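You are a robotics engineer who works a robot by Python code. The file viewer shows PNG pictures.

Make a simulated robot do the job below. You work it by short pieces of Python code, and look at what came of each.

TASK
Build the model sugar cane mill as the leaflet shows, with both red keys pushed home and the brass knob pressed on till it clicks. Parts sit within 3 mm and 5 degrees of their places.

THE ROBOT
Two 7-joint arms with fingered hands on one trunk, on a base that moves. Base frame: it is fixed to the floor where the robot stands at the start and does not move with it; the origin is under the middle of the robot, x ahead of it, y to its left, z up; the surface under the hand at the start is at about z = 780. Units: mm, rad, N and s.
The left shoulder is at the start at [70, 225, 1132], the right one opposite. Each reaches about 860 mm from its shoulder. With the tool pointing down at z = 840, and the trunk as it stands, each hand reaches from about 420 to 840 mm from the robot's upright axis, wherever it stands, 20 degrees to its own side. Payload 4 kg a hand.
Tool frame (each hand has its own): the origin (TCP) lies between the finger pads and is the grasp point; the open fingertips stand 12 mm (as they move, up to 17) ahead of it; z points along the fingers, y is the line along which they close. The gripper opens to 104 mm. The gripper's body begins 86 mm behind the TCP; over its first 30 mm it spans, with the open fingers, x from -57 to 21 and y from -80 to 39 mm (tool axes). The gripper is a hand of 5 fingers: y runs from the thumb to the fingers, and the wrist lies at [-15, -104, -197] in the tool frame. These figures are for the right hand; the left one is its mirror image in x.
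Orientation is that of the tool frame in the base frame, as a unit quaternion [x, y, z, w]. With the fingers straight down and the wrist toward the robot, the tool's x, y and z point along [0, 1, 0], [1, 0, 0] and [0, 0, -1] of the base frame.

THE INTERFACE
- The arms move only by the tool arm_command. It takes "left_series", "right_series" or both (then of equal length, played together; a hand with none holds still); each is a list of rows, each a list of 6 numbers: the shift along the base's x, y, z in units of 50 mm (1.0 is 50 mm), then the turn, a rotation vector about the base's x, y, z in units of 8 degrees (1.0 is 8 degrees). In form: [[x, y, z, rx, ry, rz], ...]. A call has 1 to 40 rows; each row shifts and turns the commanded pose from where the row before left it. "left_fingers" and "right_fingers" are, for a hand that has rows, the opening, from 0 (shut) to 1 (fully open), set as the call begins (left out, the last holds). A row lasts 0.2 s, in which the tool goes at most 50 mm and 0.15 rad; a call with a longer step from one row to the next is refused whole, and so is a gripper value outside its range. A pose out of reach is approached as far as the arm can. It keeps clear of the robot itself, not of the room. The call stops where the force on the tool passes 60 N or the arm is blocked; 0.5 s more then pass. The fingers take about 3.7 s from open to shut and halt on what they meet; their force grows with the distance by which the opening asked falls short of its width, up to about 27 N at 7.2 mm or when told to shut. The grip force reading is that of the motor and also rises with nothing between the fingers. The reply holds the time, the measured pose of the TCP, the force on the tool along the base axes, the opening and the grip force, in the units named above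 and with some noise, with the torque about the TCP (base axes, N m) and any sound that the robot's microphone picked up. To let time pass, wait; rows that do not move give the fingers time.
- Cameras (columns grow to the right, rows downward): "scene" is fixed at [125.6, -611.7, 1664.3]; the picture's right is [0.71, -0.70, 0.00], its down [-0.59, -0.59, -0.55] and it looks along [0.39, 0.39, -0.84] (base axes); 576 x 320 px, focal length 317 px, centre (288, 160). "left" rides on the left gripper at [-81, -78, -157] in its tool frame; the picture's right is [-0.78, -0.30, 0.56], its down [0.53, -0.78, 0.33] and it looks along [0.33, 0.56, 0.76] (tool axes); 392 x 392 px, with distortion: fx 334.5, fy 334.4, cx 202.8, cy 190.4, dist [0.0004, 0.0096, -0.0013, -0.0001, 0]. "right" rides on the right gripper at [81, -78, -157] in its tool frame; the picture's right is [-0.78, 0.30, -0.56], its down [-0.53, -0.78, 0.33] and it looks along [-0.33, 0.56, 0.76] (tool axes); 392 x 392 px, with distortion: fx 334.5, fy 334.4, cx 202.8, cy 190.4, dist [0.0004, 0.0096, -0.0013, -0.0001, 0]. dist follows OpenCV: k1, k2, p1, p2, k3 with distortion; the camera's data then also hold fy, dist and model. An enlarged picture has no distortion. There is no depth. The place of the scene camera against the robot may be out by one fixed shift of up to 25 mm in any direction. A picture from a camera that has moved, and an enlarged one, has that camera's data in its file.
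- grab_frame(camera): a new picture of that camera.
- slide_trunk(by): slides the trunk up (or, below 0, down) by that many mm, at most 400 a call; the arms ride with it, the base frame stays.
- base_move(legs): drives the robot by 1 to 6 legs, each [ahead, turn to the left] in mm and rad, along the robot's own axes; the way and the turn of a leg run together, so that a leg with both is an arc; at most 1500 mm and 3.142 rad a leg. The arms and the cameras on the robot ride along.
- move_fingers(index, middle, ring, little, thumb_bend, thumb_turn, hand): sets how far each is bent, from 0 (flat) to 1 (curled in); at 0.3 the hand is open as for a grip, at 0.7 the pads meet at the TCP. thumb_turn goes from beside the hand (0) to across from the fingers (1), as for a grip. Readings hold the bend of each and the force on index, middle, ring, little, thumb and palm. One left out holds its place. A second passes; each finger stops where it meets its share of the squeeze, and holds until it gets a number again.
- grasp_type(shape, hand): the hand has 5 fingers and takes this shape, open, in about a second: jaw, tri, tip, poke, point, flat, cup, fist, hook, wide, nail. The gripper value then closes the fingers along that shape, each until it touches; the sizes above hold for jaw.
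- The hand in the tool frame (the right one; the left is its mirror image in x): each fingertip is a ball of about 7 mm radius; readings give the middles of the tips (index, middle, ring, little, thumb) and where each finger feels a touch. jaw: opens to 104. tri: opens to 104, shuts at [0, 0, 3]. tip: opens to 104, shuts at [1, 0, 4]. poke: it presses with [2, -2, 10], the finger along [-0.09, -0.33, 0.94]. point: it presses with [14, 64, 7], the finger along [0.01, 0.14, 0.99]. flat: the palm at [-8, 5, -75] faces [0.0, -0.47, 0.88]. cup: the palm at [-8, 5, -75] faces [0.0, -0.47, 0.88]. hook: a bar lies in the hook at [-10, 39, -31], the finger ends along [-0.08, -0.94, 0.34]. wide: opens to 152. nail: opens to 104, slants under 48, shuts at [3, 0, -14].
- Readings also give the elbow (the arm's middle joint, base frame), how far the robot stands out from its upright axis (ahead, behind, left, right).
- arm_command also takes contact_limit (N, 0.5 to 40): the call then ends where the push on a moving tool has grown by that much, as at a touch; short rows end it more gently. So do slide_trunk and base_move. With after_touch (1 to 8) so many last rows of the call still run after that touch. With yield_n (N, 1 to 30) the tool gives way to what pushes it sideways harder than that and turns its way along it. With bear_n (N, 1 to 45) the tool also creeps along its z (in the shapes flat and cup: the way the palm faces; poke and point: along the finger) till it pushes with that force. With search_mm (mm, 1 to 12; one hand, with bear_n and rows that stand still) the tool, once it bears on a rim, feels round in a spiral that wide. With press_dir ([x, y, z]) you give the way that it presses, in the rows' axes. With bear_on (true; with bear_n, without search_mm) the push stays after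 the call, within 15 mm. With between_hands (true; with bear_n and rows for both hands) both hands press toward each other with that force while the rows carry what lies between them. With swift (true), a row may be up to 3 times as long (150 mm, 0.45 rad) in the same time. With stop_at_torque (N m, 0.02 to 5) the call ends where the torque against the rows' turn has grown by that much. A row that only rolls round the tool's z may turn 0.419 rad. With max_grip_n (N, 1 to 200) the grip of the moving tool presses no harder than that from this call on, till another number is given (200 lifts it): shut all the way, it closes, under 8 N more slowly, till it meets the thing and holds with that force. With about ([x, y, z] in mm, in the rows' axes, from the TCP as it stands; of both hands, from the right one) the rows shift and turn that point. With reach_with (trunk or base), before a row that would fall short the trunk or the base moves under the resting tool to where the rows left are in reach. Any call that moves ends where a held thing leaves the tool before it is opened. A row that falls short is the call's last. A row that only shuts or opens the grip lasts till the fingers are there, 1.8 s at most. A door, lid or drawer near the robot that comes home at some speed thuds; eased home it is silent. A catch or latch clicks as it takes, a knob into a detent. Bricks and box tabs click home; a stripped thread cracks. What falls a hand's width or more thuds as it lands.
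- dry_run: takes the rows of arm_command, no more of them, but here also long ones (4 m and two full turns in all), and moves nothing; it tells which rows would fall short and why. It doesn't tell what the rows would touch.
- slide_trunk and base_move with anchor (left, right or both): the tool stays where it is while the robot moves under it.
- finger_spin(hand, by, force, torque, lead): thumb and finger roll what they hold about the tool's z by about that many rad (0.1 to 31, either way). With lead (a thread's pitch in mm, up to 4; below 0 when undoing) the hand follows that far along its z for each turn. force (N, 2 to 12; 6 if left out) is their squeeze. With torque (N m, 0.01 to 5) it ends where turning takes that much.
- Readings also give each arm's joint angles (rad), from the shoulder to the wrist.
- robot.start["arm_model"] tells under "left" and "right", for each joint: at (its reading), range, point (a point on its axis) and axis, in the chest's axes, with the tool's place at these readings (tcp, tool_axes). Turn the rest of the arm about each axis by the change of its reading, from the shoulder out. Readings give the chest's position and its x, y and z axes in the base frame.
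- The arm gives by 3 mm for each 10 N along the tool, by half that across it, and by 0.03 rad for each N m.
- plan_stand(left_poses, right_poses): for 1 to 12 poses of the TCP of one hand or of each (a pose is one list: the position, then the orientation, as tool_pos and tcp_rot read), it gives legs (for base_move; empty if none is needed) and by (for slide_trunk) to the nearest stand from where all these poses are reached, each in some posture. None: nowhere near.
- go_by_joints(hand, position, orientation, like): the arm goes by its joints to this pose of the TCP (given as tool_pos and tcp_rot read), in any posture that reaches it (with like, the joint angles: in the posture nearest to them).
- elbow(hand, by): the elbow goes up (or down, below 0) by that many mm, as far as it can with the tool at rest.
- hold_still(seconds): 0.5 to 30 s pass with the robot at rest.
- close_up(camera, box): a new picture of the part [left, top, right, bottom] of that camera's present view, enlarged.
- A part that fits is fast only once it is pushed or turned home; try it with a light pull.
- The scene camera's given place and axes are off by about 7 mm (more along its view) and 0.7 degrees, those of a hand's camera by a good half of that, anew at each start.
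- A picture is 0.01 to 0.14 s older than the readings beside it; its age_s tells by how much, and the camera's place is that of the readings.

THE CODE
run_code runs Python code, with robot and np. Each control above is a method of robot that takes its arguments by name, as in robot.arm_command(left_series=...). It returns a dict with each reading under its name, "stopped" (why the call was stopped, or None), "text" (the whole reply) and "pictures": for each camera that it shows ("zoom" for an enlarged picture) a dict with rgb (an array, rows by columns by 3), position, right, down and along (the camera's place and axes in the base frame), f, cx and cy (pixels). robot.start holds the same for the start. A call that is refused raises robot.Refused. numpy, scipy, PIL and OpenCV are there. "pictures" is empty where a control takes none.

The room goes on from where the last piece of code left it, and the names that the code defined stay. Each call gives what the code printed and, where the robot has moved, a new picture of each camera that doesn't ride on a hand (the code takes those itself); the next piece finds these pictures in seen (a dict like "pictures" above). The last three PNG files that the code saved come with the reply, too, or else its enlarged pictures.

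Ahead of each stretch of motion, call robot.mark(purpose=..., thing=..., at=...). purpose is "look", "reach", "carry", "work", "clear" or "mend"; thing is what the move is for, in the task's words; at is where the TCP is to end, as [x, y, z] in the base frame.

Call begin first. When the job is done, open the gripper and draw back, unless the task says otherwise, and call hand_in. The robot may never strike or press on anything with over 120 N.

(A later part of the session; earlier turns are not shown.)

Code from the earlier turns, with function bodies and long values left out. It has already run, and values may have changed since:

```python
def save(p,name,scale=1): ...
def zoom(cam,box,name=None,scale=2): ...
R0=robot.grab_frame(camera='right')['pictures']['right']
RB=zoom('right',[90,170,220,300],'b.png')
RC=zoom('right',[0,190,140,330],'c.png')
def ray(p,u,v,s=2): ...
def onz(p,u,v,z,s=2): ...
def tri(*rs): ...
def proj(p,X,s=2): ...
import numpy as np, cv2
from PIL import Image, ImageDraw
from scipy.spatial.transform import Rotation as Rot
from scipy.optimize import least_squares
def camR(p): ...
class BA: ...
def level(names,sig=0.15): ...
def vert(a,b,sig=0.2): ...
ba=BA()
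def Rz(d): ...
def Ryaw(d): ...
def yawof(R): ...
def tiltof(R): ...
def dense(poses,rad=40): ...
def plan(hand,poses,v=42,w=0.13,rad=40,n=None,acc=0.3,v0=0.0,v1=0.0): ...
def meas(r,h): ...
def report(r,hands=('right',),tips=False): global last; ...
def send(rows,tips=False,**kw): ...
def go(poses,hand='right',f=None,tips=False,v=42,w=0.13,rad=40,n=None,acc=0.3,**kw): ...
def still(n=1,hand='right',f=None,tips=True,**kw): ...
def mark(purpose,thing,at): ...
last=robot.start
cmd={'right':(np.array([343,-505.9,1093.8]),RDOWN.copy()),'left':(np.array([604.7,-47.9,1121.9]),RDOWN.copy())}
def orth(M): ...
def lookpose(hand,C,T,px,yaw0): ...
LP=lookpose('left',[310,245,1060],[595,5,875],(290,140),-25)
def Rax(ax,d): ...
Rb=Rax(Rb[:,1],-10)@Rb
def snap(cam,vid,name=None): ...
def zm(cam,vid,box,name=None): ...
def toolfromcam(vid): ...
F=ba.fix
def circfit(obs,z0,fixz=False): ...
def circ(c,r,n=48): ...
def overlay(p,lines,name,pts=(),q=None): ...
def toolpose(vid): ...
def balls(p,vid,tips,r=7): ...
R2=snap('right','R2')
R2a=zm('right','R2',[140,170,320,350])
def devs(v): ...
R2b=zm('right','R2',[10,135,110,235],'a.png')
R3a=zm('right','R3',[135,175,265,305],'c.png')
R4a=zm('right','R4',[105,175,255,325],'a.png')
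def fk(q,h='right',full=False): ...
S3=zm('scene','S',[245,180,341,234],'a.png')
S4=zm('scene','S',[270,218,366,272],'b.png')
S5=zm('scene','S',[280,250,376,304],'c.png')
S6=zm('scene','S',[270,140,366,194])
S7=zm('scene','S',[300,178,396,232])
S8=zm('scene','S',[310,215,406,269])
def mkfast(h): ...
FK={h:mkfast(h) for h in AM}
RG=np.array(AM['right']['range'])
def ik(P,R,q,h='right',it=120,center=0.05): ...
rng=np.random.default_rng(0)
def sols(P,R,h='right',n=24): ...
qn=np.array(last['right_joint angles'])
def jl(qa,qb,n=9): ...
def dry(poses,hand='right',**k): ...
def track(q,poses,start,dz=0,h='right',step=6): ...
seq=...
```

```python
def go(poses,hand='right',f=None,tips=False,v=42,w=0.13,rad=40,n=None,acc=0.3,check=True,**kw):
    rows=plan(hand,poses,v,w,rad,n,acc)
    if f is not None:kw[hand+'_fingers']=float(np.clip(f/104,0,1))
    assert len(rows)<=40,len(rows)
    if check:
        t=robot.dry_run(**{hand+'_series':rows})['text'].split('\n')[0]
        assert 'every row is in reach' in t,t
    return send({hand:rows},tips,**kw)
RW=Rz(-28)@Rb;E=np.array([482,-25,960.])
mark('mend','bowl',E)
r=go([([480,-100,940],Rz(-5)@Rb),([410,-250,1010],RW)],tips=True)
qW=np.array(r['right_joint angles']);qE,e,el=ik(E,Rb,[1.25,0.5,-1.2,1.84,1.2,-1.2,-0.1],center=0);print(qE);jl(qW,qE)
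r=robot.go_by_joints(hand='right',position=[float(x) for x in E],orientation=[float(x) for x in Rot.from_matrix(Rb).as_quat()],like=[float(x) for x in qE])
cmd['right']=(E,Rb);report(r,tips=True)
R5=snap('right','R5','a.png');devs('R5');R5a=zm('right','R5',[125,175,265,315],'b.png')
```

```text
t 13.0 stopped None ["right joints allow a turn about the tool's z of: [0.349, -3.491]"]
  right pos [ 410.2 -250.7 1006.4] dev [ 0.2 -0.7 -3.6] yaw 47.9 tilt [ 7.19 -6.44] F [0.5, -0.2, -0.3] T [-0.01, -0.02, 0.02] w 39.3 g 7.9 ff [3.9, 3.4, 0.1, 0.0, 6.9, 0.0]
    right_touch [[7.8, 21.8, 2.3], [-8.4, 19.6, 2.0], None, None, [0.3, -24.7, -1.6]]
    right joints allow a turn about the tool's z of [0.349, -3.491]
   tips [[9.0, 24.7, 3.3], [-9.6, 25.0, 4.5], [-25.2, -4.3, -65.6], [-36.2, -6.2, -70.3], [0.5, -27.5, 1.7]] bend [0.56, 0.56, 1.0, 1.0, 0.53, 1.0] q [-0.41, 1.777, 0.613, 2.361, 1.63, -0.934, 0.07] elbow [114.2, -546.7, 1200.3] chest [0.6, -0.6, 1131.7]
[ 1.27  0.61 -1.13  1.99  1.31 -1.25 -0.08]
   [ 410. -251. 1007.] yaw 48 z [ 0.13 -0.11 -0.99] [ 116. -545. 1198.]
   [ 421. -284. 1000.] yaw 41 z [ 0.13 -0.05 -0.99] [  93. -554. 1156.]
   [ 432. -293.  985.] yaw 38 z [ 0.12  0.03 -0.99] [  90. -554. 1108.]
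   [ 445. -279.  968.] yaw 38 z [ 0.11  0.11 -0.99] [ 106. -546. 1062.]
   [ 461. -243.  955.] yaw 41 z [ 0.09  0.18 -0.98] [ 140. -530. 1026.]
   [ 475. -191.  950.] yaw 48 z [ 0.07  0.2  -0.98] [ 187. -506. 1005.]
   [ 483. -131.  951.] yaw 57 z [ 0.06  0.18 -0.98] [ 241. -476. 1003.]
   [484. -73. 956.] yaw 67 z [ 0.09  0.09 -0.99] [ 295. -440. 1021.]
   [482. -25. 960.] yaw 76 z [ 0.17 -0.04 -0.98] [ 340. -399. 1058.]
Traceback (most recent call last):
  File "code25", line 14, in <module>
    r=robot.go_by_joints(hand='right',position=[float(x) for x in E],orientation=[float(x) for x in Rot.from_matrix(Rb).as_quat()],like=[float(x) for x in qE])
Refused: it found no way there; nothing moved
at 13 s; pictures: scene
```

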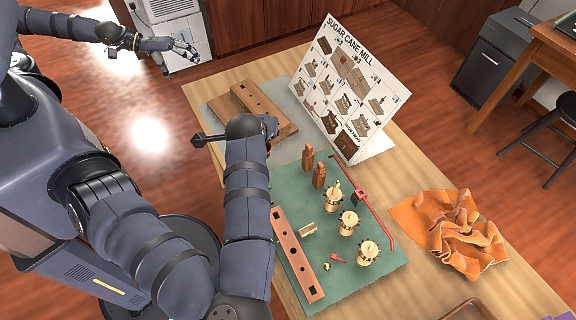

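```python
cmd['right']=(np.array([411,-250.7,1006.6]),RW)
for E,yw,like in [([440,-190,1000],-20,[1.2,1.1,-1.1,2.2,1.3,-1.1,0]),([465,-110,980],-20,[1.2,0.8,-1.1,2.1,1.2,-1.2,0.1])]:
    qE,e,el=ik(E,Rz(yw)@Rb,like,center=0);print(qE);jl(qW,qE,7)
    print(track(qE,[([508,16,880],Rb),([508,16,829],Rb)],(np.array(E,float),Rz(yw)@Rb)))
```

```text
[ 1.31  1.16 -1.03  2.28  1.46 -1.24  0.07]
   [ 410. -251. 1007.] yaw 48 z [ 0.13 -0.11 -0.99] [ 116. -545. 1198.]
   [ 412. -279. 1006.] yaw 43 z [ 0.12 -0.09 -0.99] [  94. -552. 1170.]
   [ 415. -285. 1000.] yaw 40 z [ 0.12 -0.04 -0.99] [  89. -555. 1137.]
   [ 420. -273.  995.] yaw 41 z [ 0.11 -0.   -0.99] [ 104. -553. 1107.]
   [ 427. -247.  992.] yaw 45 z [ 0.11  0.02 -0.99] [ 134. -546. 1088.]
   [ 434. -217.  995.] yaw 50 z [ 0.12 -0.01 -0.99] [ 173. -535. 1086.]
   [ 440. -190. 1000.] yaw 56 z [ 0.14 -0.1  -0.98] [ 214. -521. 1104.]
(array([ 1.12,  0.5 , -1.33,  1.79,  1.1 , -1.  , -0.14]), np.float64(0.24), np.float64(0.002), array([ 341., -365., 1005.]))
[ 1.27  0.85 -1.06  2.2   1.24 -1.33  0.24]
   [ 410. -251. 1007.] yaw 48 z [ 0.13 -0.11 -0.99] [ 116. -545. 1198.]
   [ 417. -284.  999.] yaw 40 z [ 0.11 -0.06 -0.99] [  92. -554. 1153.]
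   [ 424. -286.  984.] yaw 36 z [ 0.1   0.01 -1.  ] [  94. -553. 1103.]
   [ 437. -259.  972.] yaw 37 z [ 0.08  0.08 -0.99] [ 124. -543. 1061.]
   [ 450. -211.  968.] yaw 41 z [ 0.07  0.09 -0.99] [ 175. -524. 1037.]
   [ 460. -157.  972.] yaw 49 z [ 0.08  0.04 -1.  ] [ 235. -496. 1041.]
   [ 465. -110.  980.] yaw 56 z [ 0.14 -0.1  -0.98] [ 293. -462. 1074.]
(array([ 1.08,  0.49, -1.29,  1.79,  1.08, -1.03, -0.16]), np.float64(0.31), np.float64(0.001), array([ 338., -363.,  996.]))
at 13 s; pictures: none, as the robot has not moved
```

```python
ok=False
for E,yw,like in [([465,-110,980],-20,[1.2,0.8,-1.1,2.1,1.2,-1.2,0.1]),([440,-190,1000],-20,[1.2,1.1,-1.1,2.2,1.3,-1.1,0]),([430,-250,1005],-28,[1.2,1.3,-1.1,2.2,1.3,-1.1,0])]:
    RE=Rz(yw)@Rb;qE,e,el=ik(E,RE,like,center=0)
    try:
        mark('mend','bowl',E)
        r=robot.go_by_joints(hand='right',position=[float(x) for x in E],orientation=[float(x) for x in Rot.from_matrix(RE).as_quat()],like=[float(x) for x in qE])
        cmd['right']=(np.array(E,float),RE);report(r,tips=True);ok=True;break
    except robot.Refused as ex:print(E,ex)
if ok:
    R5=snap('right','R5','a.png');devs('R5');R5a=zm('right','R5',[125,175,265,315],'b.png')
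```

```text
[465, -110, 980] it found no way there; nothing moved
[440, -190, 1000] it found no way there; nothing moved
[430, -250, 1005] it found no way there; nothing moved
at 13 s; pictures: scene
```

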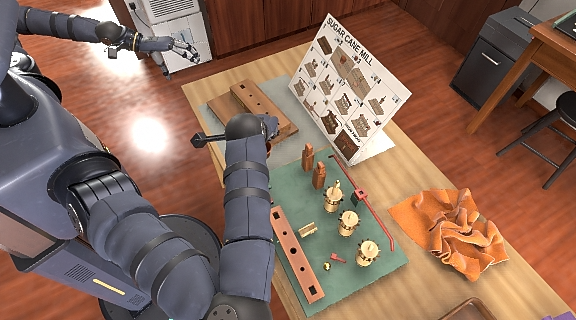

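```python
import time
t0=time.time();res=[]
end=[([508,16,880],Rb),([508,16,829],Rb)]
while time.time()-t0<25:
    W=np.array([rng.uniform(330,450),rng.uniform(-440,-220),rng.uniform(880,1030)]);yw=rng.uniform(-85,-20)
    W2=np.array([rng.uniform(380,460),rng.uniform(-220,-80),rng.uniform(880,950)]);yw2=rng.uniform(-70,-10)
    ps=[(W,Rz(yw)@Rb),(W2,Rz(yw2)@Rb)]+end
    q,mm,me,el=track(qW,ps,cmd['right'],step=8)
    if me<0.02 and mm>0.03 and q[0]>0:res.append((len(plan('right',ps)),mm,W.round(),round(yw),W2.round(),round(yw2),q))
res.sort(key=lambda x:x[0])
for x in res[:12]:print(x)
def selfmotion(q,dz,h='right'):
    q=np.array(q,float);P,R,J,ps=FK[h](q);z0=ps[3][2]
    for k in range(400):
        p,r_,J,ps=FK[h](q)
        if (ps[3][2]-z0-dz)*np.sign(dz)>=0:break
        nv=np.linalg.svd(J)[2][-1]
        if (FK[h](q+nv*1e-3)[3][3][2]-ps[3][2])*dz<0:nv=-nv
        e=np.r_[(P-p)/300,Rot.from_matrix(R@r_.T).as_rotvec()];q2=q+nv*0.02+np.linalg.pinv(J)@e
        if (q2<RG[:,0]).any() or (q2>RG[:,1]).any():break
        q=q2
    return q,ps[3].round()
print(selfmotion(qW,-200))
for W,yw in [([420,-290,1000],-35),([420,-320,990],-40),([430,-300,990],-50)]:
    q,mm,me,el=track(qW,[(W,Rz(yw)@Rb)],cmd['right']);q2,el2=selfmotion(q,-130);print(W,q,el,q2,el2,track(q2,end,(np.array(W,float),Rz(yw)@Rb)))
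```

```text
(array([-1.15,  1.7 ,  1.41,  2.36,  1.58, -1.08,  0.08]), array([ 127., -550., 1154.]))
[420, -290, 1000] [-0.38  1.66  0.59  2.32  1.55 -1.03  0.08] [ 100. -552. 1164.] [-1.15  1.62  1.39  2.32  1.53 -1.1   0.08] [ 105. -553. 1144.] (array([-1.15,  2.57,  0.89,  1.85,  1.23, -0.33,  0.35]), np.float64(0.0), np.float64(0.495), array([ 335., -391., 1237.]))
[420, -320, 990] [-0.36  1.54  0.59  2.31  1.48 -1.13  0.08] [  85. -555. 1126.] [ 0.3   1.09  0.17  2.31  1.31 -1.6  -0.01] [ 133. -519.  996.] (array([ 0.76,  0.33, -0.86,  1.79,  0.89, -1.33, -0.37]), np.float64(0.19), np.float64(0.012), array([ 297., -316.,  910.]))
[430, -300, 990] [-0.4   1.72  0.56  2.35  1.34 -1.05  0.46] [ 109. -549. 1181.] [-1.15  1.66  1.35  2.35  1.32 -1.16  0.43] [ 115. -552. 1148.] (array([-1.15,  2.57,  0.89,  1.85,  1.23, -0.33,  0.35]), np.float64(0.0), np.float64(0.495), array([ 335., -391., 1237.]))
at 13 s; pictures: none, as the robot has not moved
```

```python
def simseq(q,cur,seq):
    for n,P,y,zt in seq:
        R=Ryaw(y);q,mm,me,el=track(q,[([cur[0][0],cur[0][1],zt],cur[1]),([P[0],P[1],zt],R),(P,R)],cur,step=4);cur=(np.array(P,float),R);print('  ',n,q,mm,me,el)
for W,yw,by in [([420,-325,990],-40,-130),([420,-325,990],-40,-180)]:
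    q,mm,me,el=track(qW,[(W,Rz(yw)@Rb)],cmd['right']);q2,el2=selfmotion(q,by);q3=track(q2,end,(np.array(W,float),Rz(yw)@Rb));print(W,q,el,q2,el2,q3)
    simseq(q3[0],(np.array([508,16,829.]),Rb),seq[:14])
```

```text
[420, -325, 990] [-0.36  1.52  0.59  2.3   1.48 -1.15  0.06] [  83. -555. 1120.] [ 0.3   1.06  0.2   2.3   1.31 -1.63 -0.03] [ 135. -515.  987.] (array([ 0.75,  0.32, -0.84,  1.79,  0.88, -1.34, -0.38]), np.float64(0.2), np.float64(0.011), array([ 296., -313.,  907.]))
   chute [-0.11  1.14  0.19  1.67  1.76 -1.47 -1.24] 0.46 0.006 [  75. -526.  996.]
   put [ 0.88  0.27 -0.83  1.48  1.17 -1.38 -0.59] 0.47 0.008 [ 326. -299.  936.]
   r1 [ 0.29  1.16 -0.12  2.    0.83 -1.42  0.74] 0.34 0.004 [ 127. -526. 1008.]
   put [ 1.12  0.11 -0.96  1.55  0.41 -1.8   1.07] 0.03 0.006 [ 371. -246.  998.]
   r2 [-0.04  1.04  0.28  1.89  0.83 -1.35  0.45] 0.0 0.013 [  82. -512.  970.]
   put [ 1.13  0.08 -1.06  1.43  0.49 -1.55  0.92] 0.03 0.012 [ 372. -233.  999.]
   r3 [ 0.35  1.8  -0.76  1.72  1.38 -0.56  0.55] 0.11 0.415 [  63. -550. 1193.]
   put [-1.15  2.57  1.04  1.74  1.1  -0.94  1.46] 0.0 0.396 [ 335. -390. 1240.]
   p1 [-1.15  2.19  0.87  1.99  0.92 -1.05  1.6 ] 0.0 0.392 [ 261. -485. 1203.]
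   put [-1.15  2.57  1.2   1.61  1.14 -1.27  1.87] 0.0 1.179 [ 335. -389. 1242.]
   p2 [-1.15  1.96  0.89  2.01  0.9  -1.02  1.39] 0.0 1.182 [ 200. -525. 1177.]
   put [-1.15  2.57  1.01  1.8   1.1  -1.07  1.66] 0.0 0.233 [ 335. -390. 1239.]
   beam [-0.91  0.87  0.73  2.35  0.72 -1.11  0.62] 0.0 0.231 [ -81. -486.  996.]
   put [-1.15  2.57  1.16  1.69  1.15 -1.21  1.72] 0.0 0.693 [ 335. -389. 1241.]
[420, -325, 990] [-0.36  1.52  0.59  2.3   1.48 -1.15  0.06] [  83. -555. 1120.] [ 0.38  0.84  0.25  2.3   1.2  -1.86 -0.11] [ 169. -473.  938.] (array([ 0.67,  0.24, -0.73,  1.79,  0.81, -1.43, -0.46]), np.float64(0.14), np.float64(0.007), array([ 281., -290.,  887.]))
   chute [-0.    0.93  0.31  1.67  1.56 -1.69 -1.22] 0.24 0.005 [  88. -493.  939.]
   put [ 0.81  0.2  -0.7   1.48  1.07 -1.47 -0.64] 0.24 0.005 [ 316. -278.  918.]
   r1 [ 0.28  0.87  0.09  2.    0.66 -1.63  0.51] 0.16 0.003 [ 148. -477.  934.]
   put [ 1.06  0.07 -0.88  1.55  0.31 -1.82  0.99] 0.0 0.04 [ 364. -232.  981.]
   r2 [ 0.01  0.95  0.31  1.89  0.78 -1.42  0.38] 0.0 0.064 [  90. -497.  946.]
   put [ 1.1   0.07 -1.03  1.43  0.46 -1.56  0.9 ] 0.0 0.009 [ 369. -229.  992.]
   r3 [-0.13  0.99  0.54  1.72  0.92 -1.33  0.14] 0.09 0.034 [  64. -506.  959.]
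   put [-1.15  2.57  1.04  1.74  1.1  -0.94  1.46] 0.0 0.396 [ 335. -390. 1240.]
   p1 [-1.15  2.19  0.87  1.99  0.92 -1.05  1.6 ] 0.0 0.392 [ 261. -485. 1203.]
   put [-1.15  2.57  1.2   1.61  1.14 -1.27  1.87] 0.0 1.179 [ 335. -389. 1242.]
   p2 [-1.15  1.96  0.89  2.01  0.9  -1.02  1.39] 0.0 1.182 [ 200. -525. 1177.]
   put [-1.15  2.57  1.01  1.8   1.1  -1.07  1.66] 0.0 0.233 [ 335. -390. 1239.]
   beam [-0.91  0.87  0.73  2.35  0.72 -1.11  0.62] 0.0 0.231 [ -81. -486.  996.]
   put [-1.15  2.57  1.16  1.69  1.15 -1.21  1.72] 0.0 0.693 [ 335. -389. 1241.]
at 13 s; pictures: none, as the robot has not moved
```

```python
for W,yw in [([420,-325,990],-40),([420,-310,1020],-30),([420,-340,960],-40)]:
  q,mm,me,el=track(qW,[(W,Rz(yw)@Rb)],cmd['right']);print(W,q)
  for by in (-40,-70,-100):
    q2,el2=selfmotion(q,by)
    for mid in ([],[([440,-180,930],Rz(yw-10)@Rb)]):
        q3=track(q2,mid+end,(np.array(W,float),Rz(yw)@Rb),step=3);print('  ',by,q2,len(mid),q3)
```

```text
[420, -325, 990] [-0.36  1.52  0.59  2.3   1.48 -1.15  0.06]
   -40 [ 0.1   1.39  0.21  2.3   1.43 -1.29  0.04] 0 (array([ 0.81,  0.37, -0.94,  1.79,  0.93, -1.28, -0.33]), np.float64(0.2), np.float64(0.072), array([ 306., -328.,  925.]))
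   -40 [ 0.1   1.39  0.21  2.3   1.43 -1.29  0.04] 1 (array([ 0.84,  0.39, -0.98,  1.79,  0.95, -1.25, -0.31]), np.float64(0.1), np.float64(0.005), array([ 310., -334.,  933.]))
   -70 [ 0.18  1.29  0.18  2.3   1.39 -1.4   0.02] 0 (array([ 0.8 ,  0.36, -0.92,  1.79,  0.92, -1.29, -0.33]), np.float64(0.2), np.float64(0.009), array([ 304., -326.,  923.]))
   -70 [ 0.18  1.29  0.18  2.3   1.39 -1.4   0.02] 1 (array([ 0.82,  0.37, -0.95,  1.79,  0.94, -1.27, -0.32]), np.float64(0.1), np.float64(0.001), array([ 307., -330.,  927.]))
   -100 [ 0.25  1.17  0.18  2.3   1.35 -1.52 -0.  ] 0 (array([ 0.77,  0.34, -0.88,  1.79,  0.9 , -1.32, -0.36]), np.float64(0.2), np.float64(0.004), array([ 300., -320.,  914.]))
   -100 [ 0.25  1.17  0.18  2.3   1.35 -1.52 -0.  ] 1 (array([ 0.79,  0.35, -0.91,  1.79,  0.92, -1.3 , -0.34]), np.float64(0.1), np.float64(0.001), array([ 303., -324.,  920.]))
[420, -310, 1020] [-0.33  1.6   0.63  2.25  1.69 -1.12 -0.14]
   -40 [-1.14  1.59  1.45  2.25  1.68 -1.15 -0.13] 0 (array([-1.15,  2.57,  0.89,  1.85,  1.23, -0.32,  0.35]), np.float64(0.0), np.float64(0.492), array([ 335., -391., 1237.]))
   -40 [-1.14  1.59  1.45  2.25  1.68 -1.15 -0.13] 1 (array([-1.15,  2.57,  0.89,  1.85,  1.23, -0.32,  0.35]), np.float64(0.0), np.float64(0.493), array([ 335., -391., 1237.]))
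   -70 [-1.14  1.59  1.45  2.25  1.68 -1.15 -0.13] 0 (array([-1.15,  2.57,  0.89,  1.85,  1.23, -0.32,  0.35]), np.float64(0.0), np.float64(0.492), array([ 335., -391., 1237.]))
   -70 [-1.14  1.59  1.45  2.25  1.68 -1.15 -0.13] 1 (array([-1.15,  2.57,  0.89,  1.85,  1.23, -0.32,  0.35]), np.float64(0.0), np.float64(0.493), array([ 335., -391., 1237.]))
   -100 [-1.14  1.59  1.45  2.25  1.68 -1.15 -0.13] 0 (array([-1.15,  2.57,  0.89,  1.85,  1.23, -0.32,  0.35]), np.float64(0.0), np.float64(0.492), array([ 335., -391., 1237.]))
   -100 [-1.14  1.59  1.45  2.25  1.68 -1.15 -0.13] 1 (array([-1.15,  2.57,  0.89,  1.85,  1.23, -0.32,  0.35]), np.float64(0.0), np.float64(0.493), array([ 335., -391., 1237.]))
[420, -340, 960] [-0.4   1.42  0.57  2.29  1.41 -1.14 -0.02]
   -40 [-0.11  1.3   0.36  2.29  1.37 -1.28 -0.05] 0 (array([ 0.78,  0.35, -0.9 ,  1.79,  0.91, -1.31, -0.35]), np.float64(0.21), np.float64(0.07), array([ 301., -322.,  917.]))
   -40 [-0.11  1.3   0.36  2.29  1.37 -1.28 -0.05] 1 (array([ 0.83,  0.38, -0.96,  1.79,  0.94, -1.26, -0.31]), np.float64(0.1), np.float64(0.014), array([ 308., -332.,  930.]))
   -70 [ 0.    1.2   0.31  2.29  1.33 -1.39 -0.07] 0 (array([ 0.78,  0.35, -0.9 ,  1.79,  0.91, -1.3 , -0.35]), np.float64(0.21), np.float64(0.008), array([ 302., -322.,  918.]))
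   -70 [ 0.    1.2   0.31  2.29  1.33 -1.39 -0.07] 1 (array([ 0.8 ,  0.36, -0.92,  1.79,  0.92, -1.29, -0.33]), np.float64(0.1), np.float64(0.001), array([ 304., -326.,  923.]))
   -100 [ 0.08  1.1   0.29  2.29  1.29 -1.5  -0.1 ] 0 (array([ 0.75,  0.32, -0.85,  1.79,  0.88, -1.34, -0.38]), np.float64(0.21), np.float64(0.004), array([ 296., -314.,  908.]))
   -100 [ 0.08  1.1   0.29  2.29  1.29 -1.5  -0.1 ] 1 (array([ 0.77,  0.34, -0.88,  1.79,  0.9 , -1.32, -0.36]), np.float64(0.1), np.float64(0.001), array([ 300., -319.,  914.]))
at 13 s; pictures: none, as the robot has not moved
```

```python
mark('mend','bowl',[420,-335,990])
r=go([([420,-335,990],Rz(-40)@Rb)],tips=True)
assert r['right_joint angles'][1]<1.55
r=robot.elbow(hand='right',by=-80);report(r,tips=True)
mark('carry','bowl',[507.1,16.5,808])
r=go([([508.3,16.5,880],Rb),([508.3,16.5,832],Rb)],tips=True)
R5=snap('right','R5');devs('R5');R5a=zm('right','R5',[105,175,255,325],'a.png')
L5=snap('left','L5','c.png');L5a=zm('left','L5',[302,145,392,235],'b.png');devs('L5')
```

```text
t 14.3 stopped None ["right joints allow a turn about the tool's z of: [2.443, -3.316]"]
  right pos [ 417.9 -335.4  990.5] dev [-2.1 -0.4  0.5] yaw 36.1 tilt [ 5.87 -7.6 ] F [0.1, 0.2, -0.5] T [-0.01, -0.02, 0.0] w 39.3 g 8.0 ff [3.7, 3.4, 0.0, 0.0, 6.8, 0.1]
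    right_touch [[8.6, 20.7, 1.7], [-8.3, 20.4, 3.1], None, None, [0.2, -23.9, -0.4]]
    right joints allow a turn about the tool's z of [2.443, -3.316]
   tips [[9.0, 24.7, 3.3], [-9.6, 25.0, 4.5], [-25.2, -4.3, -65.6], [-36.2, -6.2, -70.3], [0.5, -27.5, 1.7]] bend [0.56, 0.56, 1.0, 1.0, 0.53, 1.0] q [-0.325, 1.454, 0.593, 2.29, 1.485, -1.199, 0.002] elbow [78.6, -553.8, 1101.1] chest [0.4, -1.0, 1131.7]
t 15.6 stopped None []
  right pos [ 418.8 -334.8  991. ] dev [-1.2  0.2  1. ] yaw 36.3 tilt [ 6.04 -7.79] F [0.2, 0.6, -0.3] T [-0.01, 0.01, 0.01] w 39.3 g 8.3 ff [3.7, 3.4, 0.0, 0.0, 6.8, 0.0]
    right_touch [[6.9, 21.5, 1.9], [-7.5, 20.1, 2.4], None, None, [0.4, -23.9, -1.7]]
   tips [[9.0, 24.7, 3.3], [-9.6, 25.0, 4.5], [-25.2, -4.3, -65.6], [-36.2, -6.2, -70.3], [0.5, -27.5, 1.7]] bend [0.56, 0.56, 1.0, 1.0, 0.53, 1.0] q [0.147, 1.213, 0.271, 2.29, 1.389, -1.471, -0.035] elbow [101.5, -534.5, 1022.7] chest [1.0, -0.9, 1131.7]
  (planned end [508.3  16.5 832. ] )
t 17.9 stopped stopped in row 9 (right hand): the held thing left the tool; the commanded pose is now the measured one ["right joints allow a turn about the tool's z of: [1.222, -3.316]", 'heard: thud, thud', 'stopped in row 9 (right hand): the held thing left the tool; the commanded pose is now the measured one']
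  right pos [485.5 -67.6 906.8] dev [0. 0. 0.] yaw 66.5 tilt [ 9.11 -3.88] F [-0.2, -0.6, 0.5] T [0.01, 0.0, 0.01] w 14.9 g 0.1 ff [0.1, 0.0, 0.0, 0.0, 0.0, 0.0]
    right joints allow a turn about the tool's z of [1.222, -3.316]
   tips [[7.5, 12.7, 4.1], [-9.0, 13.3, 3.8], [-25.1, -6.5, -55.5], [-35.9, -7.8, -62.0], [0.1, -16.0, 2.7]] bend [0.65, 0.65, 0.95, 0.96, 0.63, 1.0] q [0.819, 0.55, -0.745, 2.061, 1.002, -1.477, -0.138] elbow [291.9, -385.3, 944.6] chest [-1.0, -0.3, 1131.5]
R5 cam-cmd [ 0.68  1.   -2.44] [-3.26 -1.52 -1.44] meas-cmd [0. 0. 0.] [0. 0. 0.]
Traceback (most recent call last):
  File "code31", line 8, in <module>
    R5=snap('right','R5');devs('R5');R5a=zm('right','R5',[105,175,255,325],'a.png')
                                         ~~^^^^^^^^^^^^^^^^^^^^^^^^^^^^^^^^^^^^^^^^
  File "code11", line 22, in zm
    assert np.linalg.norm(ba.views[vid][1]-p['position'])<0.01,'view changed'
           ^^^^^^^^^^^^^^^^^^^^^^^^^^^^^^^^^^^^^^^^^^^^^^^^^^^
AssertionError: view changed
at 18 s; pictures: scene, a.png
```

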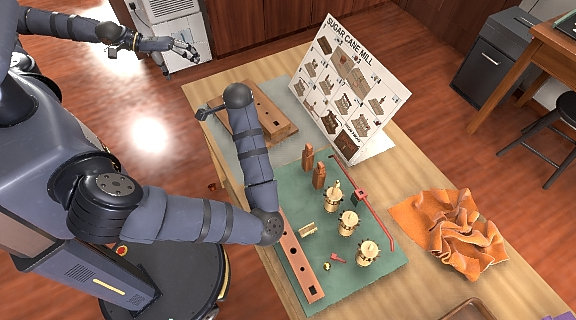

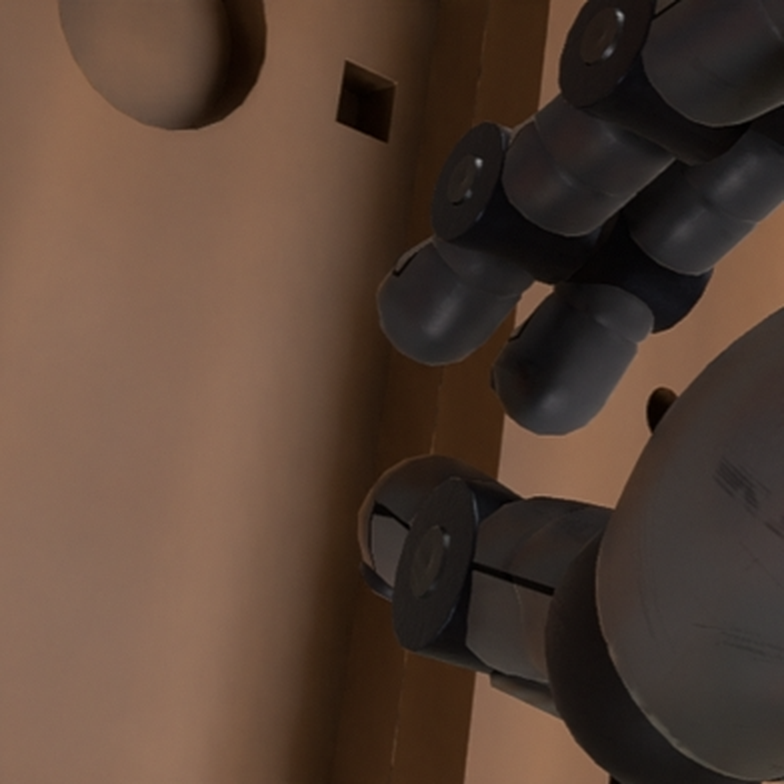

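```python
Sa=zm('scene','S',[165,160,261,214],'a.png')
Sb=snap('scene','S','b.png')
print(onz(F(Sb),424,372,15))
```

```text
[447.98 318.01  15.  ]
at 19 s; pictures: a.png, b.png
```

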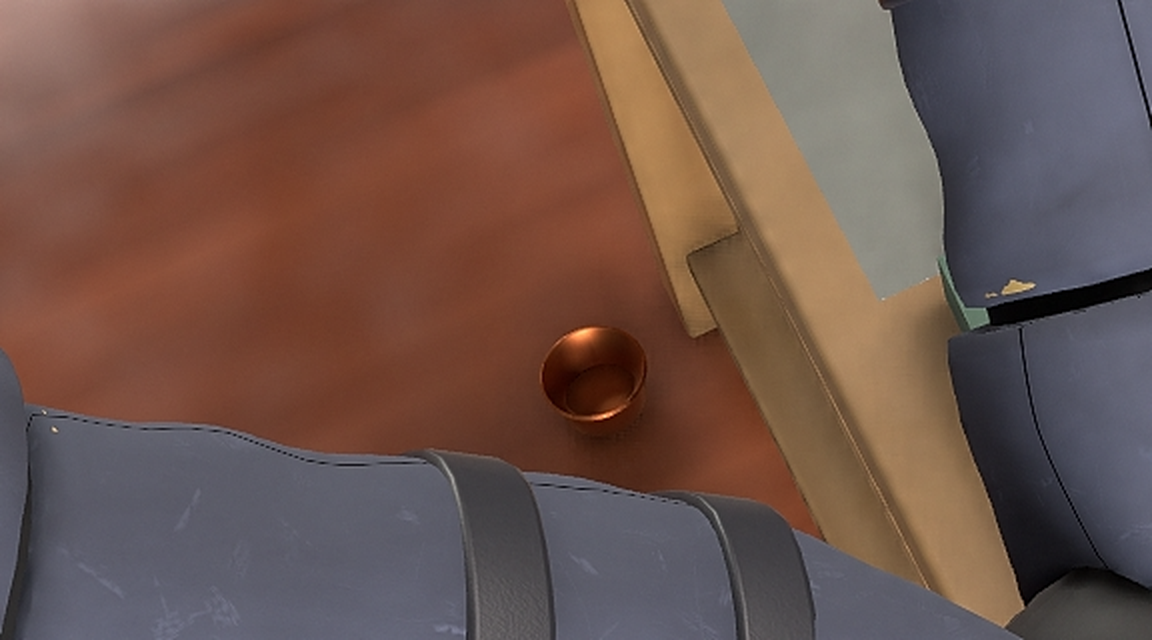

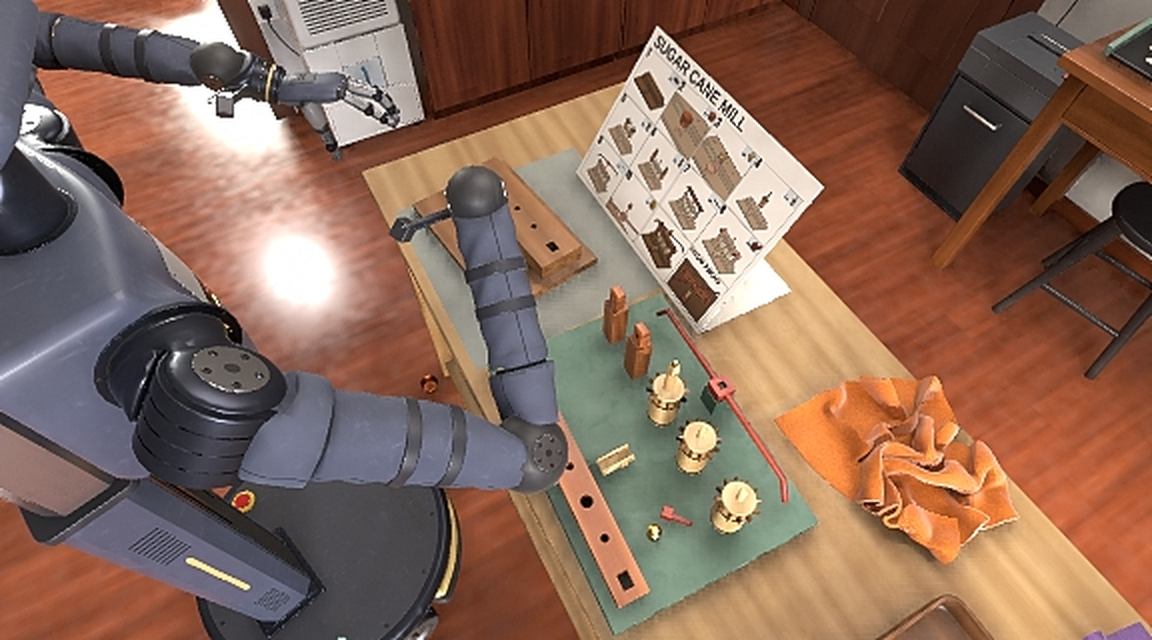

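```python
Sa2=zm('scene','S',[165,160,261,214],'a.png')
print('rim',circfit([(Sa,[(595,326),(648,372),(594,423),(540,376)])],27,True))
Sc=zm('scene','S',[100,60,400,227],'b.png')
for n,(u,v),z in [('corner',(363,173),779),('edge',(432,298),779),('edge2',(590,600),779),('left edge',(615,85),779)]:print(n,onz(F(Sb),u,v,z))
print('leg foot',onz(F(Sa),690,337,0),onz(F(Sa),718,328,0))
for z in (750,700,680,660):print('apron',z,onz(F(Sa),688,254,z),onz(F(Sa),738,233,z),onz(F(Sa),820,533,z))
L6=snap('left','L6');R6=snap('right','R6')
Image.fromarray(np.hstack([L6['rgb'],R6['rgb']])).resize((1568,784)).save('c.png')
```

```text
rim (array([434.05, 271.71,  27.  ,  26.31]), np.float64(0.3))
corner [478.89 314.57 779.  ]
edge [394.13 -15.87 779.  ]
edge2 [ 251.25 -534.14  779.  ]
left edge [1028.65  165.19  779.  ]
leg foot [485.86 270.22   0.  ] [498.96 264.59   0.  ]
apron 750 [ 339.28 -113.95  750.  ] [ 353.25 -118.22  750.  ] [ 312.35 -204.57  750.  ]
apron 700 [350.95 -85.79 700.  ] [365.7 -90.3 700. ] [ 322.52 -181.45  700.  ]
apron 680 [355.61 -74.53 680.  ] [370.67 -79.13 680.  ] [ 326.58 -172.2   680.  ]
apron 660 [360.28 -63.26 660.  ] [375.65 -67.97 660.  ] [ 330.65 -162.95  660.  ]
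at 19 s; pictures: a.png, b.png, c.png
```

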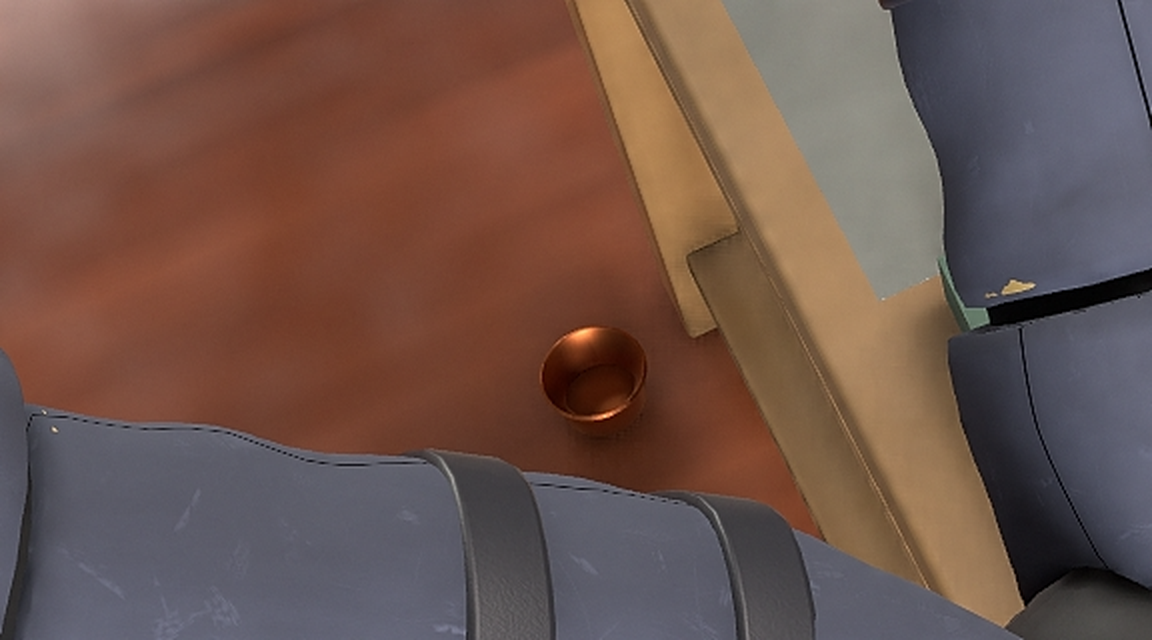

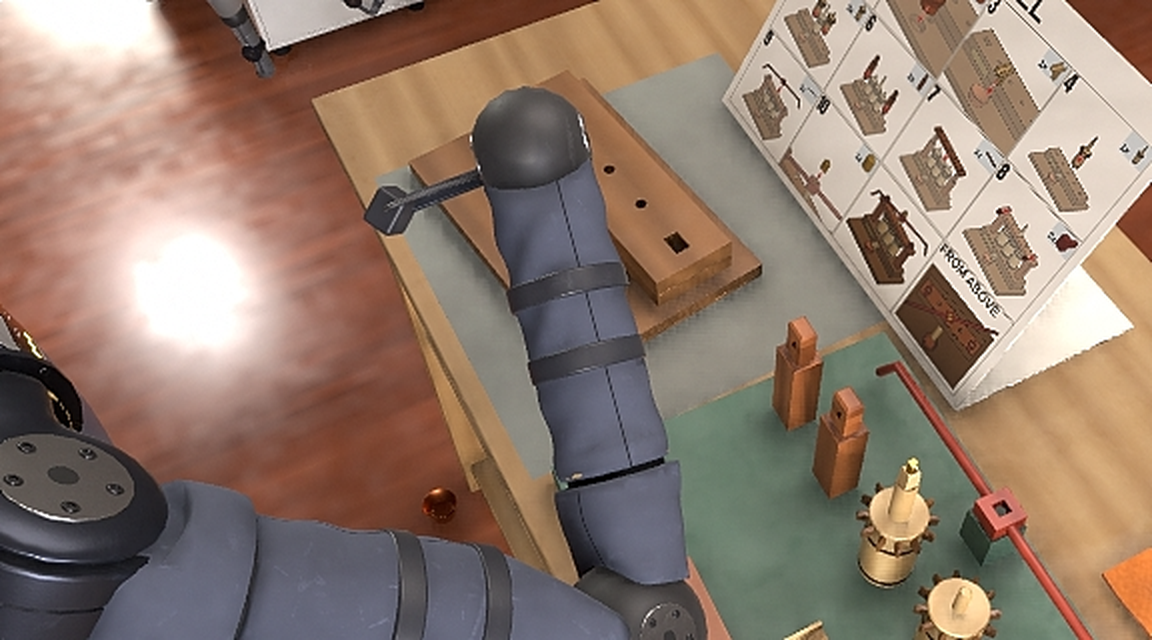

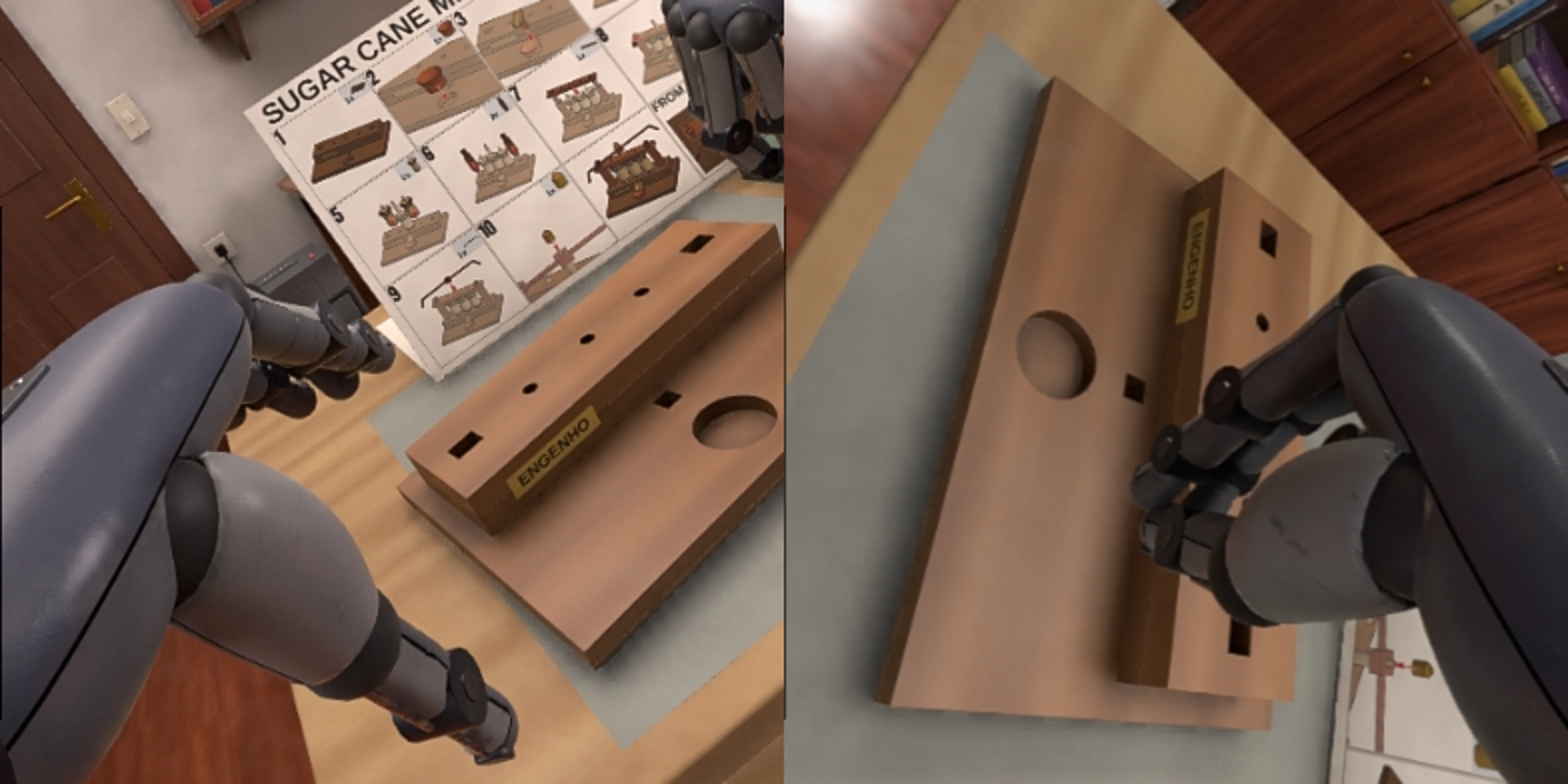

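```python
def axisfit(obs,c0,prior=None):
    # obs: (pic, h along the axis, radius, pts) ; h None = silhouette of a cylinder
    def res(x):
        a=np.array([x[3],x[4],1.]);a/=np.linalg.norm(a);out=[]
        for p,h,rr,pts in obs:
            for u,v in pts:
                o,d=ray(F(p),u,v)
                if h is None:
                    n=np.cross(d,a);out.append(abs((x[:3]-o)@n)/np.linalg.norm(n)-rr)
                elif rr==0:
                    out+=list(np.cross(x[:3]+a*h-o,d))
                else:
                    c=x[:3]+a*h;X=o+d*((c-o)@a)/(d@a);e=X-c;ne=np.linalg.norm(e);t=np.cross(a,e/ne);m=np.cross(t,d);m/=np.linalg.norm(m);out.append((ne-rr)*abs(m@e/ne))
        if prior:out+=list(prior(x))
        return np.array(out)
    s=least_squares(res,np.r_[c0,0,0]);sd=np.sqrt(np.diag(np.linalg.pinv(s.jac.T@s.jac)))*0.2
    print('c',s.x[:3],'+-',sd[:3],'tilt deg',np.degrees(s.x[3:]),'+-',np.degrees(sd[3:]),'maxres %.2f'%np.abs(s.fun).max())
    a=np.array([s.x[3],s.x[4],1.]);return s.x[:3],a/np.linalg.norm(a)
for p,v,rim,bot in [(R2a,'R2',[(240,160),(114,330),(275,564),(408,370),(150,225),(165,500),(350,215)],[(26,370),(60,268),(55,475),(130,524)]),(R3a,'R3',[(365,191),(183,425),(598,490),(250,245),(235,620),(520,278),(380,722)],[(68,490),(115,345),(115,630),(180,690)]),(R4a,'R4',[(470,170),(321,380),(674,440),(380,215),(375,555),(610,255)],[(214,425),(260,298),(255,550),(320,605)])]:
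    tp,R=toolpose(v);c,a=axisfit([(p,0,26.0,rim),(p,-27,20.3,bot)],tp);print(v,'in tool',R.T@(c-tp),R.T@a)
print(robot.plan_stand(left_poses=[[434,272,20]+list(Rot.from_matrix(Ryaw(-105)).as_quat())]))
print(last['left_joint angles'],last['stands out'])
```

```text
c [ 472.8  -302.9   825.63] +- [0.33 0.17 0.46] tilt deg [0.9  0.28] +- [0.35 0.39] maxres 0.42
R2 in tool [ 1.11  0.4  -3.26] [-0.18  0.01 -0.98]
c [ 473.1  -301.07  823.89] +- [0.34 0.18 0.48] tilt deg [-1.5   3.55] +- [0.36 0.41] maxres 0.90
R3 in tool [ 1.01  1.96 -1.69] [-0.13  0.05 -0.99]
c [495.4  -62.7  870.77] +- [0.36 0.22 0.51] tilt deg [0.26 2.69] +- [0.36 0.45] maxres 0.33
R4 in tool [ 0.61  0.83 -2.33] [-0.16  0.04 -0.99]
{'stopped': None, 'text': 'legs: [[75.0, 0.0]]\nby: -600.0', 'legs': [[75.0, 0.0]], 'by': -600.0, 'pictures': {}}
[1.395, 1.51, -1.634, 2.288, -1.904, 0.248, -2.77] [538.0, 270.0, 621.0, 464.0]
at 19 s; pictures: scene
```

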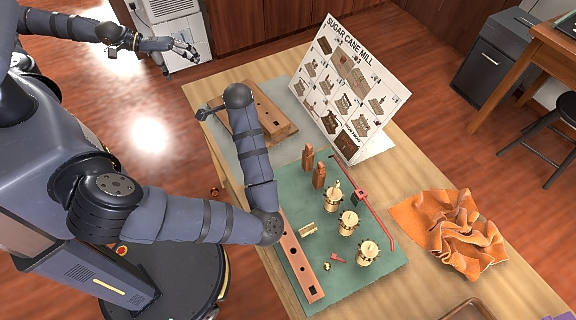

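```python
qL=np.array(last['left_joint angles']);qR=np.array(last['right_joint angles'])
for yw,dz in [(-80,-400),(-80,-480),(-90,-520)]:
    Rf=Ryaw(yw);Rf=Rax(Rf[:,1],14)@Rf;print(yw,dz,Rf[:,2])
    pre=(np.array([370,300,780.]),Rf)
    q1=track(qL,[([375,295,900],Rf),pre],cmd['left'],h='left',step=3);print(' pre',q1)
    q2=track(q1[0],[([434,272,90],Rf),([434,272,21],Rf)],(pre[0]+[0,0,dz],Rf),dz,h='left',step=3);print(' floor',q2)
    q3=track(q2[0],[([425,275,90],Rf),(pre[0]+[0,0,dz],Rf)],(np.array([434,272,21.]),Rf),dz,h='left',step=3);print(' up',q3)
    Rp=Rz(-98-yw)@Rf
    q4=track(q3[0],[([380,280,860],Rf),([507,16,850],Rp),([507,16,806],Rp)],pre,0,h='left',step=3);print(' put',q4)
    q5=track(q4[0],[([507,16,860],Rp),LP],(np.array([507,16,806.]),Rp),0,h='left',step=3);print(' park',q5)
print('right')
for by in (0,70,120):
    q0=selfmotion(qR,by)[0] if by else qR
    T=(np.array([100,-660,900.]),Ryaw(-45))
    q1=track(q0,[([400,-400,900],Ryaw(15)),([290,-600,900],Ryaw(-15)),T],cmd['right'],step=3);print(by,q0,'tuck',q1)
    C=(np.array([402,-437,824.]),Ryaw(72))
    q2=track(q1[0],[([300,-560,900],Ryaw(20)),([402,-437,890],Ryaw(72)),C],T,step=3);print('  chute',q2)
    q3=track(q2[0],[([402,-437,880],Ryaw(72)),([450,-200,880],Ryaw(76)),([540,12,880],Ryaw(82))],C,step=3);print('  put',q3)
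```

```text
-80 -400 [ 0.24  0.04 -0.97]
 pre (array([ 0.99,  1.49, -1.46,  2.09, -1.38,  0.6 , -3.  ]), np.float64(0.0), np.float64(1.294), array([ 109.,  553., 1109.]))
 floor (array([ 0.33,  0.01,  0.82,  0.63, -2.68,  1.13,  0.64]), np.float64(0.0), np.float64(4.182), array([190., 244., 425.]))
 up (array([ 0.06,  0.05,  0.6 ,  2.15, -2.31,  2.01,  1.55]), np.float64(0.0), np.float64(0.229), array([112., 244., 404.]))
 put (array([ 0.48,  0.03, -0.34,  1.71, -2.37,  1.71,  1.96]), np.float64(0.0), np.float64(0.121), array([239., 227., 848.]))
 park (array([ 0.3 , -0.01,  0.48,  2.29, -2.18,  1.83,  2.71]), np.float64(0.18), np.float64(0.001), array([185., 232., 822.]))
-80 -480 [ 0.24  0.04 -0.97]
 pre (array([ 0.99,  1.49, -1.46,  2.09, -1.38,  0.6 , -3.  ]), np.float64(0.0), np.float64(1.294), array([ 109.,  553., 1109.]))
 floor (array([ 0.37,  0.54, -0.58,  0.86, -1.57,  0.87, -3.  ]), np.float64(0.0), np.float64(2.099), array([189., 387., 389.]))
 up (array([ 0.  ,  1.4 , -0.4 ,  2.1 , -1.48,  0.75, -3.  ]), np.float64(0.0), np.float64(2.101), array([ 90., 550., 591.]))
 put (array([ 1.3 ,  0.56, -1.58,  1.67, -1.57,  0.79, -3.  ]), np.float64(0.0), np.float64(1.256), array([ 349.,  384., 1053.]))
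 park (array([ 1.37,  1.5 , -1.61,  2.29, -1.94,  0.25, -2.75]), np.float64(0.0), np.float64(0.931), array([ 111.,  553., 1123.]))
-90 -520 [ 0.24  0.   -0.97]
 pre (array([-0.04,  1.05, -0.09,  2.02, -1.58,  1.22, -3.  ]), np.float64(0.0), np.float64(1.443), array([ 82., 511., 965.]))
 floor (array([ 0.41,  0.61, -0.64,  0.99, -1.57,  0.99, -3.  ]), np.float64(0.0), np.float64(2.089), array([195., 404., 364.]))
 up (array([-0.04,  1.08, -0.12,  2.02, -1.56,  1.19, -3.  ]), np.float64(0.0), np.float64(2.09), array([ 84., 517., 457.]))
 put (array([ 1.3 ,  0.56, -1.58,  1.67, -1.57,  0.79, -3.  ]), np.float64(0.0), np.float64(1.443), array([ 349.,  384., 1053.]))
 park (array([ 1.37,  1.5 , -1.61,  2.29, -1.94,  0.25, -2.75]), np.float64(0.0), np.float64(0.931), array([ 111.,  553., 1123.]))
right
0 [ 0.82  0.55 -0.74  2.06  1.   -1.48 -0.14] tuck (array([-0.81,  0.44,  1.61,  2.01,  1.08, -1.52, -0.07]), np.float64(0.21), np.float64(0.016), array([-140., -384.,  932.]))
  chute (array([-0.2 ,  1.38,  0.05,  1.67,  1.99, -1.22, -1.32]), np.float64(0.35), np.float64(0.001), array([  77., -549., 1067.]))
  put (array([ 0.98,  0.29, -0.85,  1.52,  1.25, -1.42, -0.51]), np.float64(0.52), np.float64(0.008), array([ 343., -306.,  965.]))
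70 [ 1.07  0.71 -1.07  2.06  1.12 -1.23 -0.  ] tuck (array([ 0.93,  2.57, -1.77,  2.01,  1.85, -0.23,  0.09]), np.float64(0.0), np.float64(0.03), array([-145., -421., 1289.]))
  chute (array([ 1.32,  1.56, -1.67,  1.67,  2.22, -1.05, -1.44]), np.float64(0.0), np.float64(0.029), array([  91., -555., 1125.]))
  put (array([ 1.48,  0.46, -1.6 ,  1.52,  1.77, -0.9 , -0.48]), np.float64(0.52), np.float64(0.001), array([ 373., -354., 1103.]))
120 [ 1.29  0.77 -1.34  2.06  1.19 -1.07  0.08] tuck (array([ 1.14,  2.57, -1.75,  2.01,  1.63, -0.43,  0.2 ]), np.float64(0.0), np.float64(0.099), array([-174., -421., 1239.]))
  chute (array([ 1.41,  1.56, -1.75,  1.67,  2.22, -1.05, -1.44]), np.float64(0.0), np.float64(0.094), array([  92., -555., 1125.]))
  put (array([ 1.52,  0.46, -1.67,  1.52,  1.82, -0.86, -0.49]), np.float64(0.52), np.float64(0.001), array([ 374., -353., 1115.]))
at 19 s; pictures: none, as the robot has not moved
```

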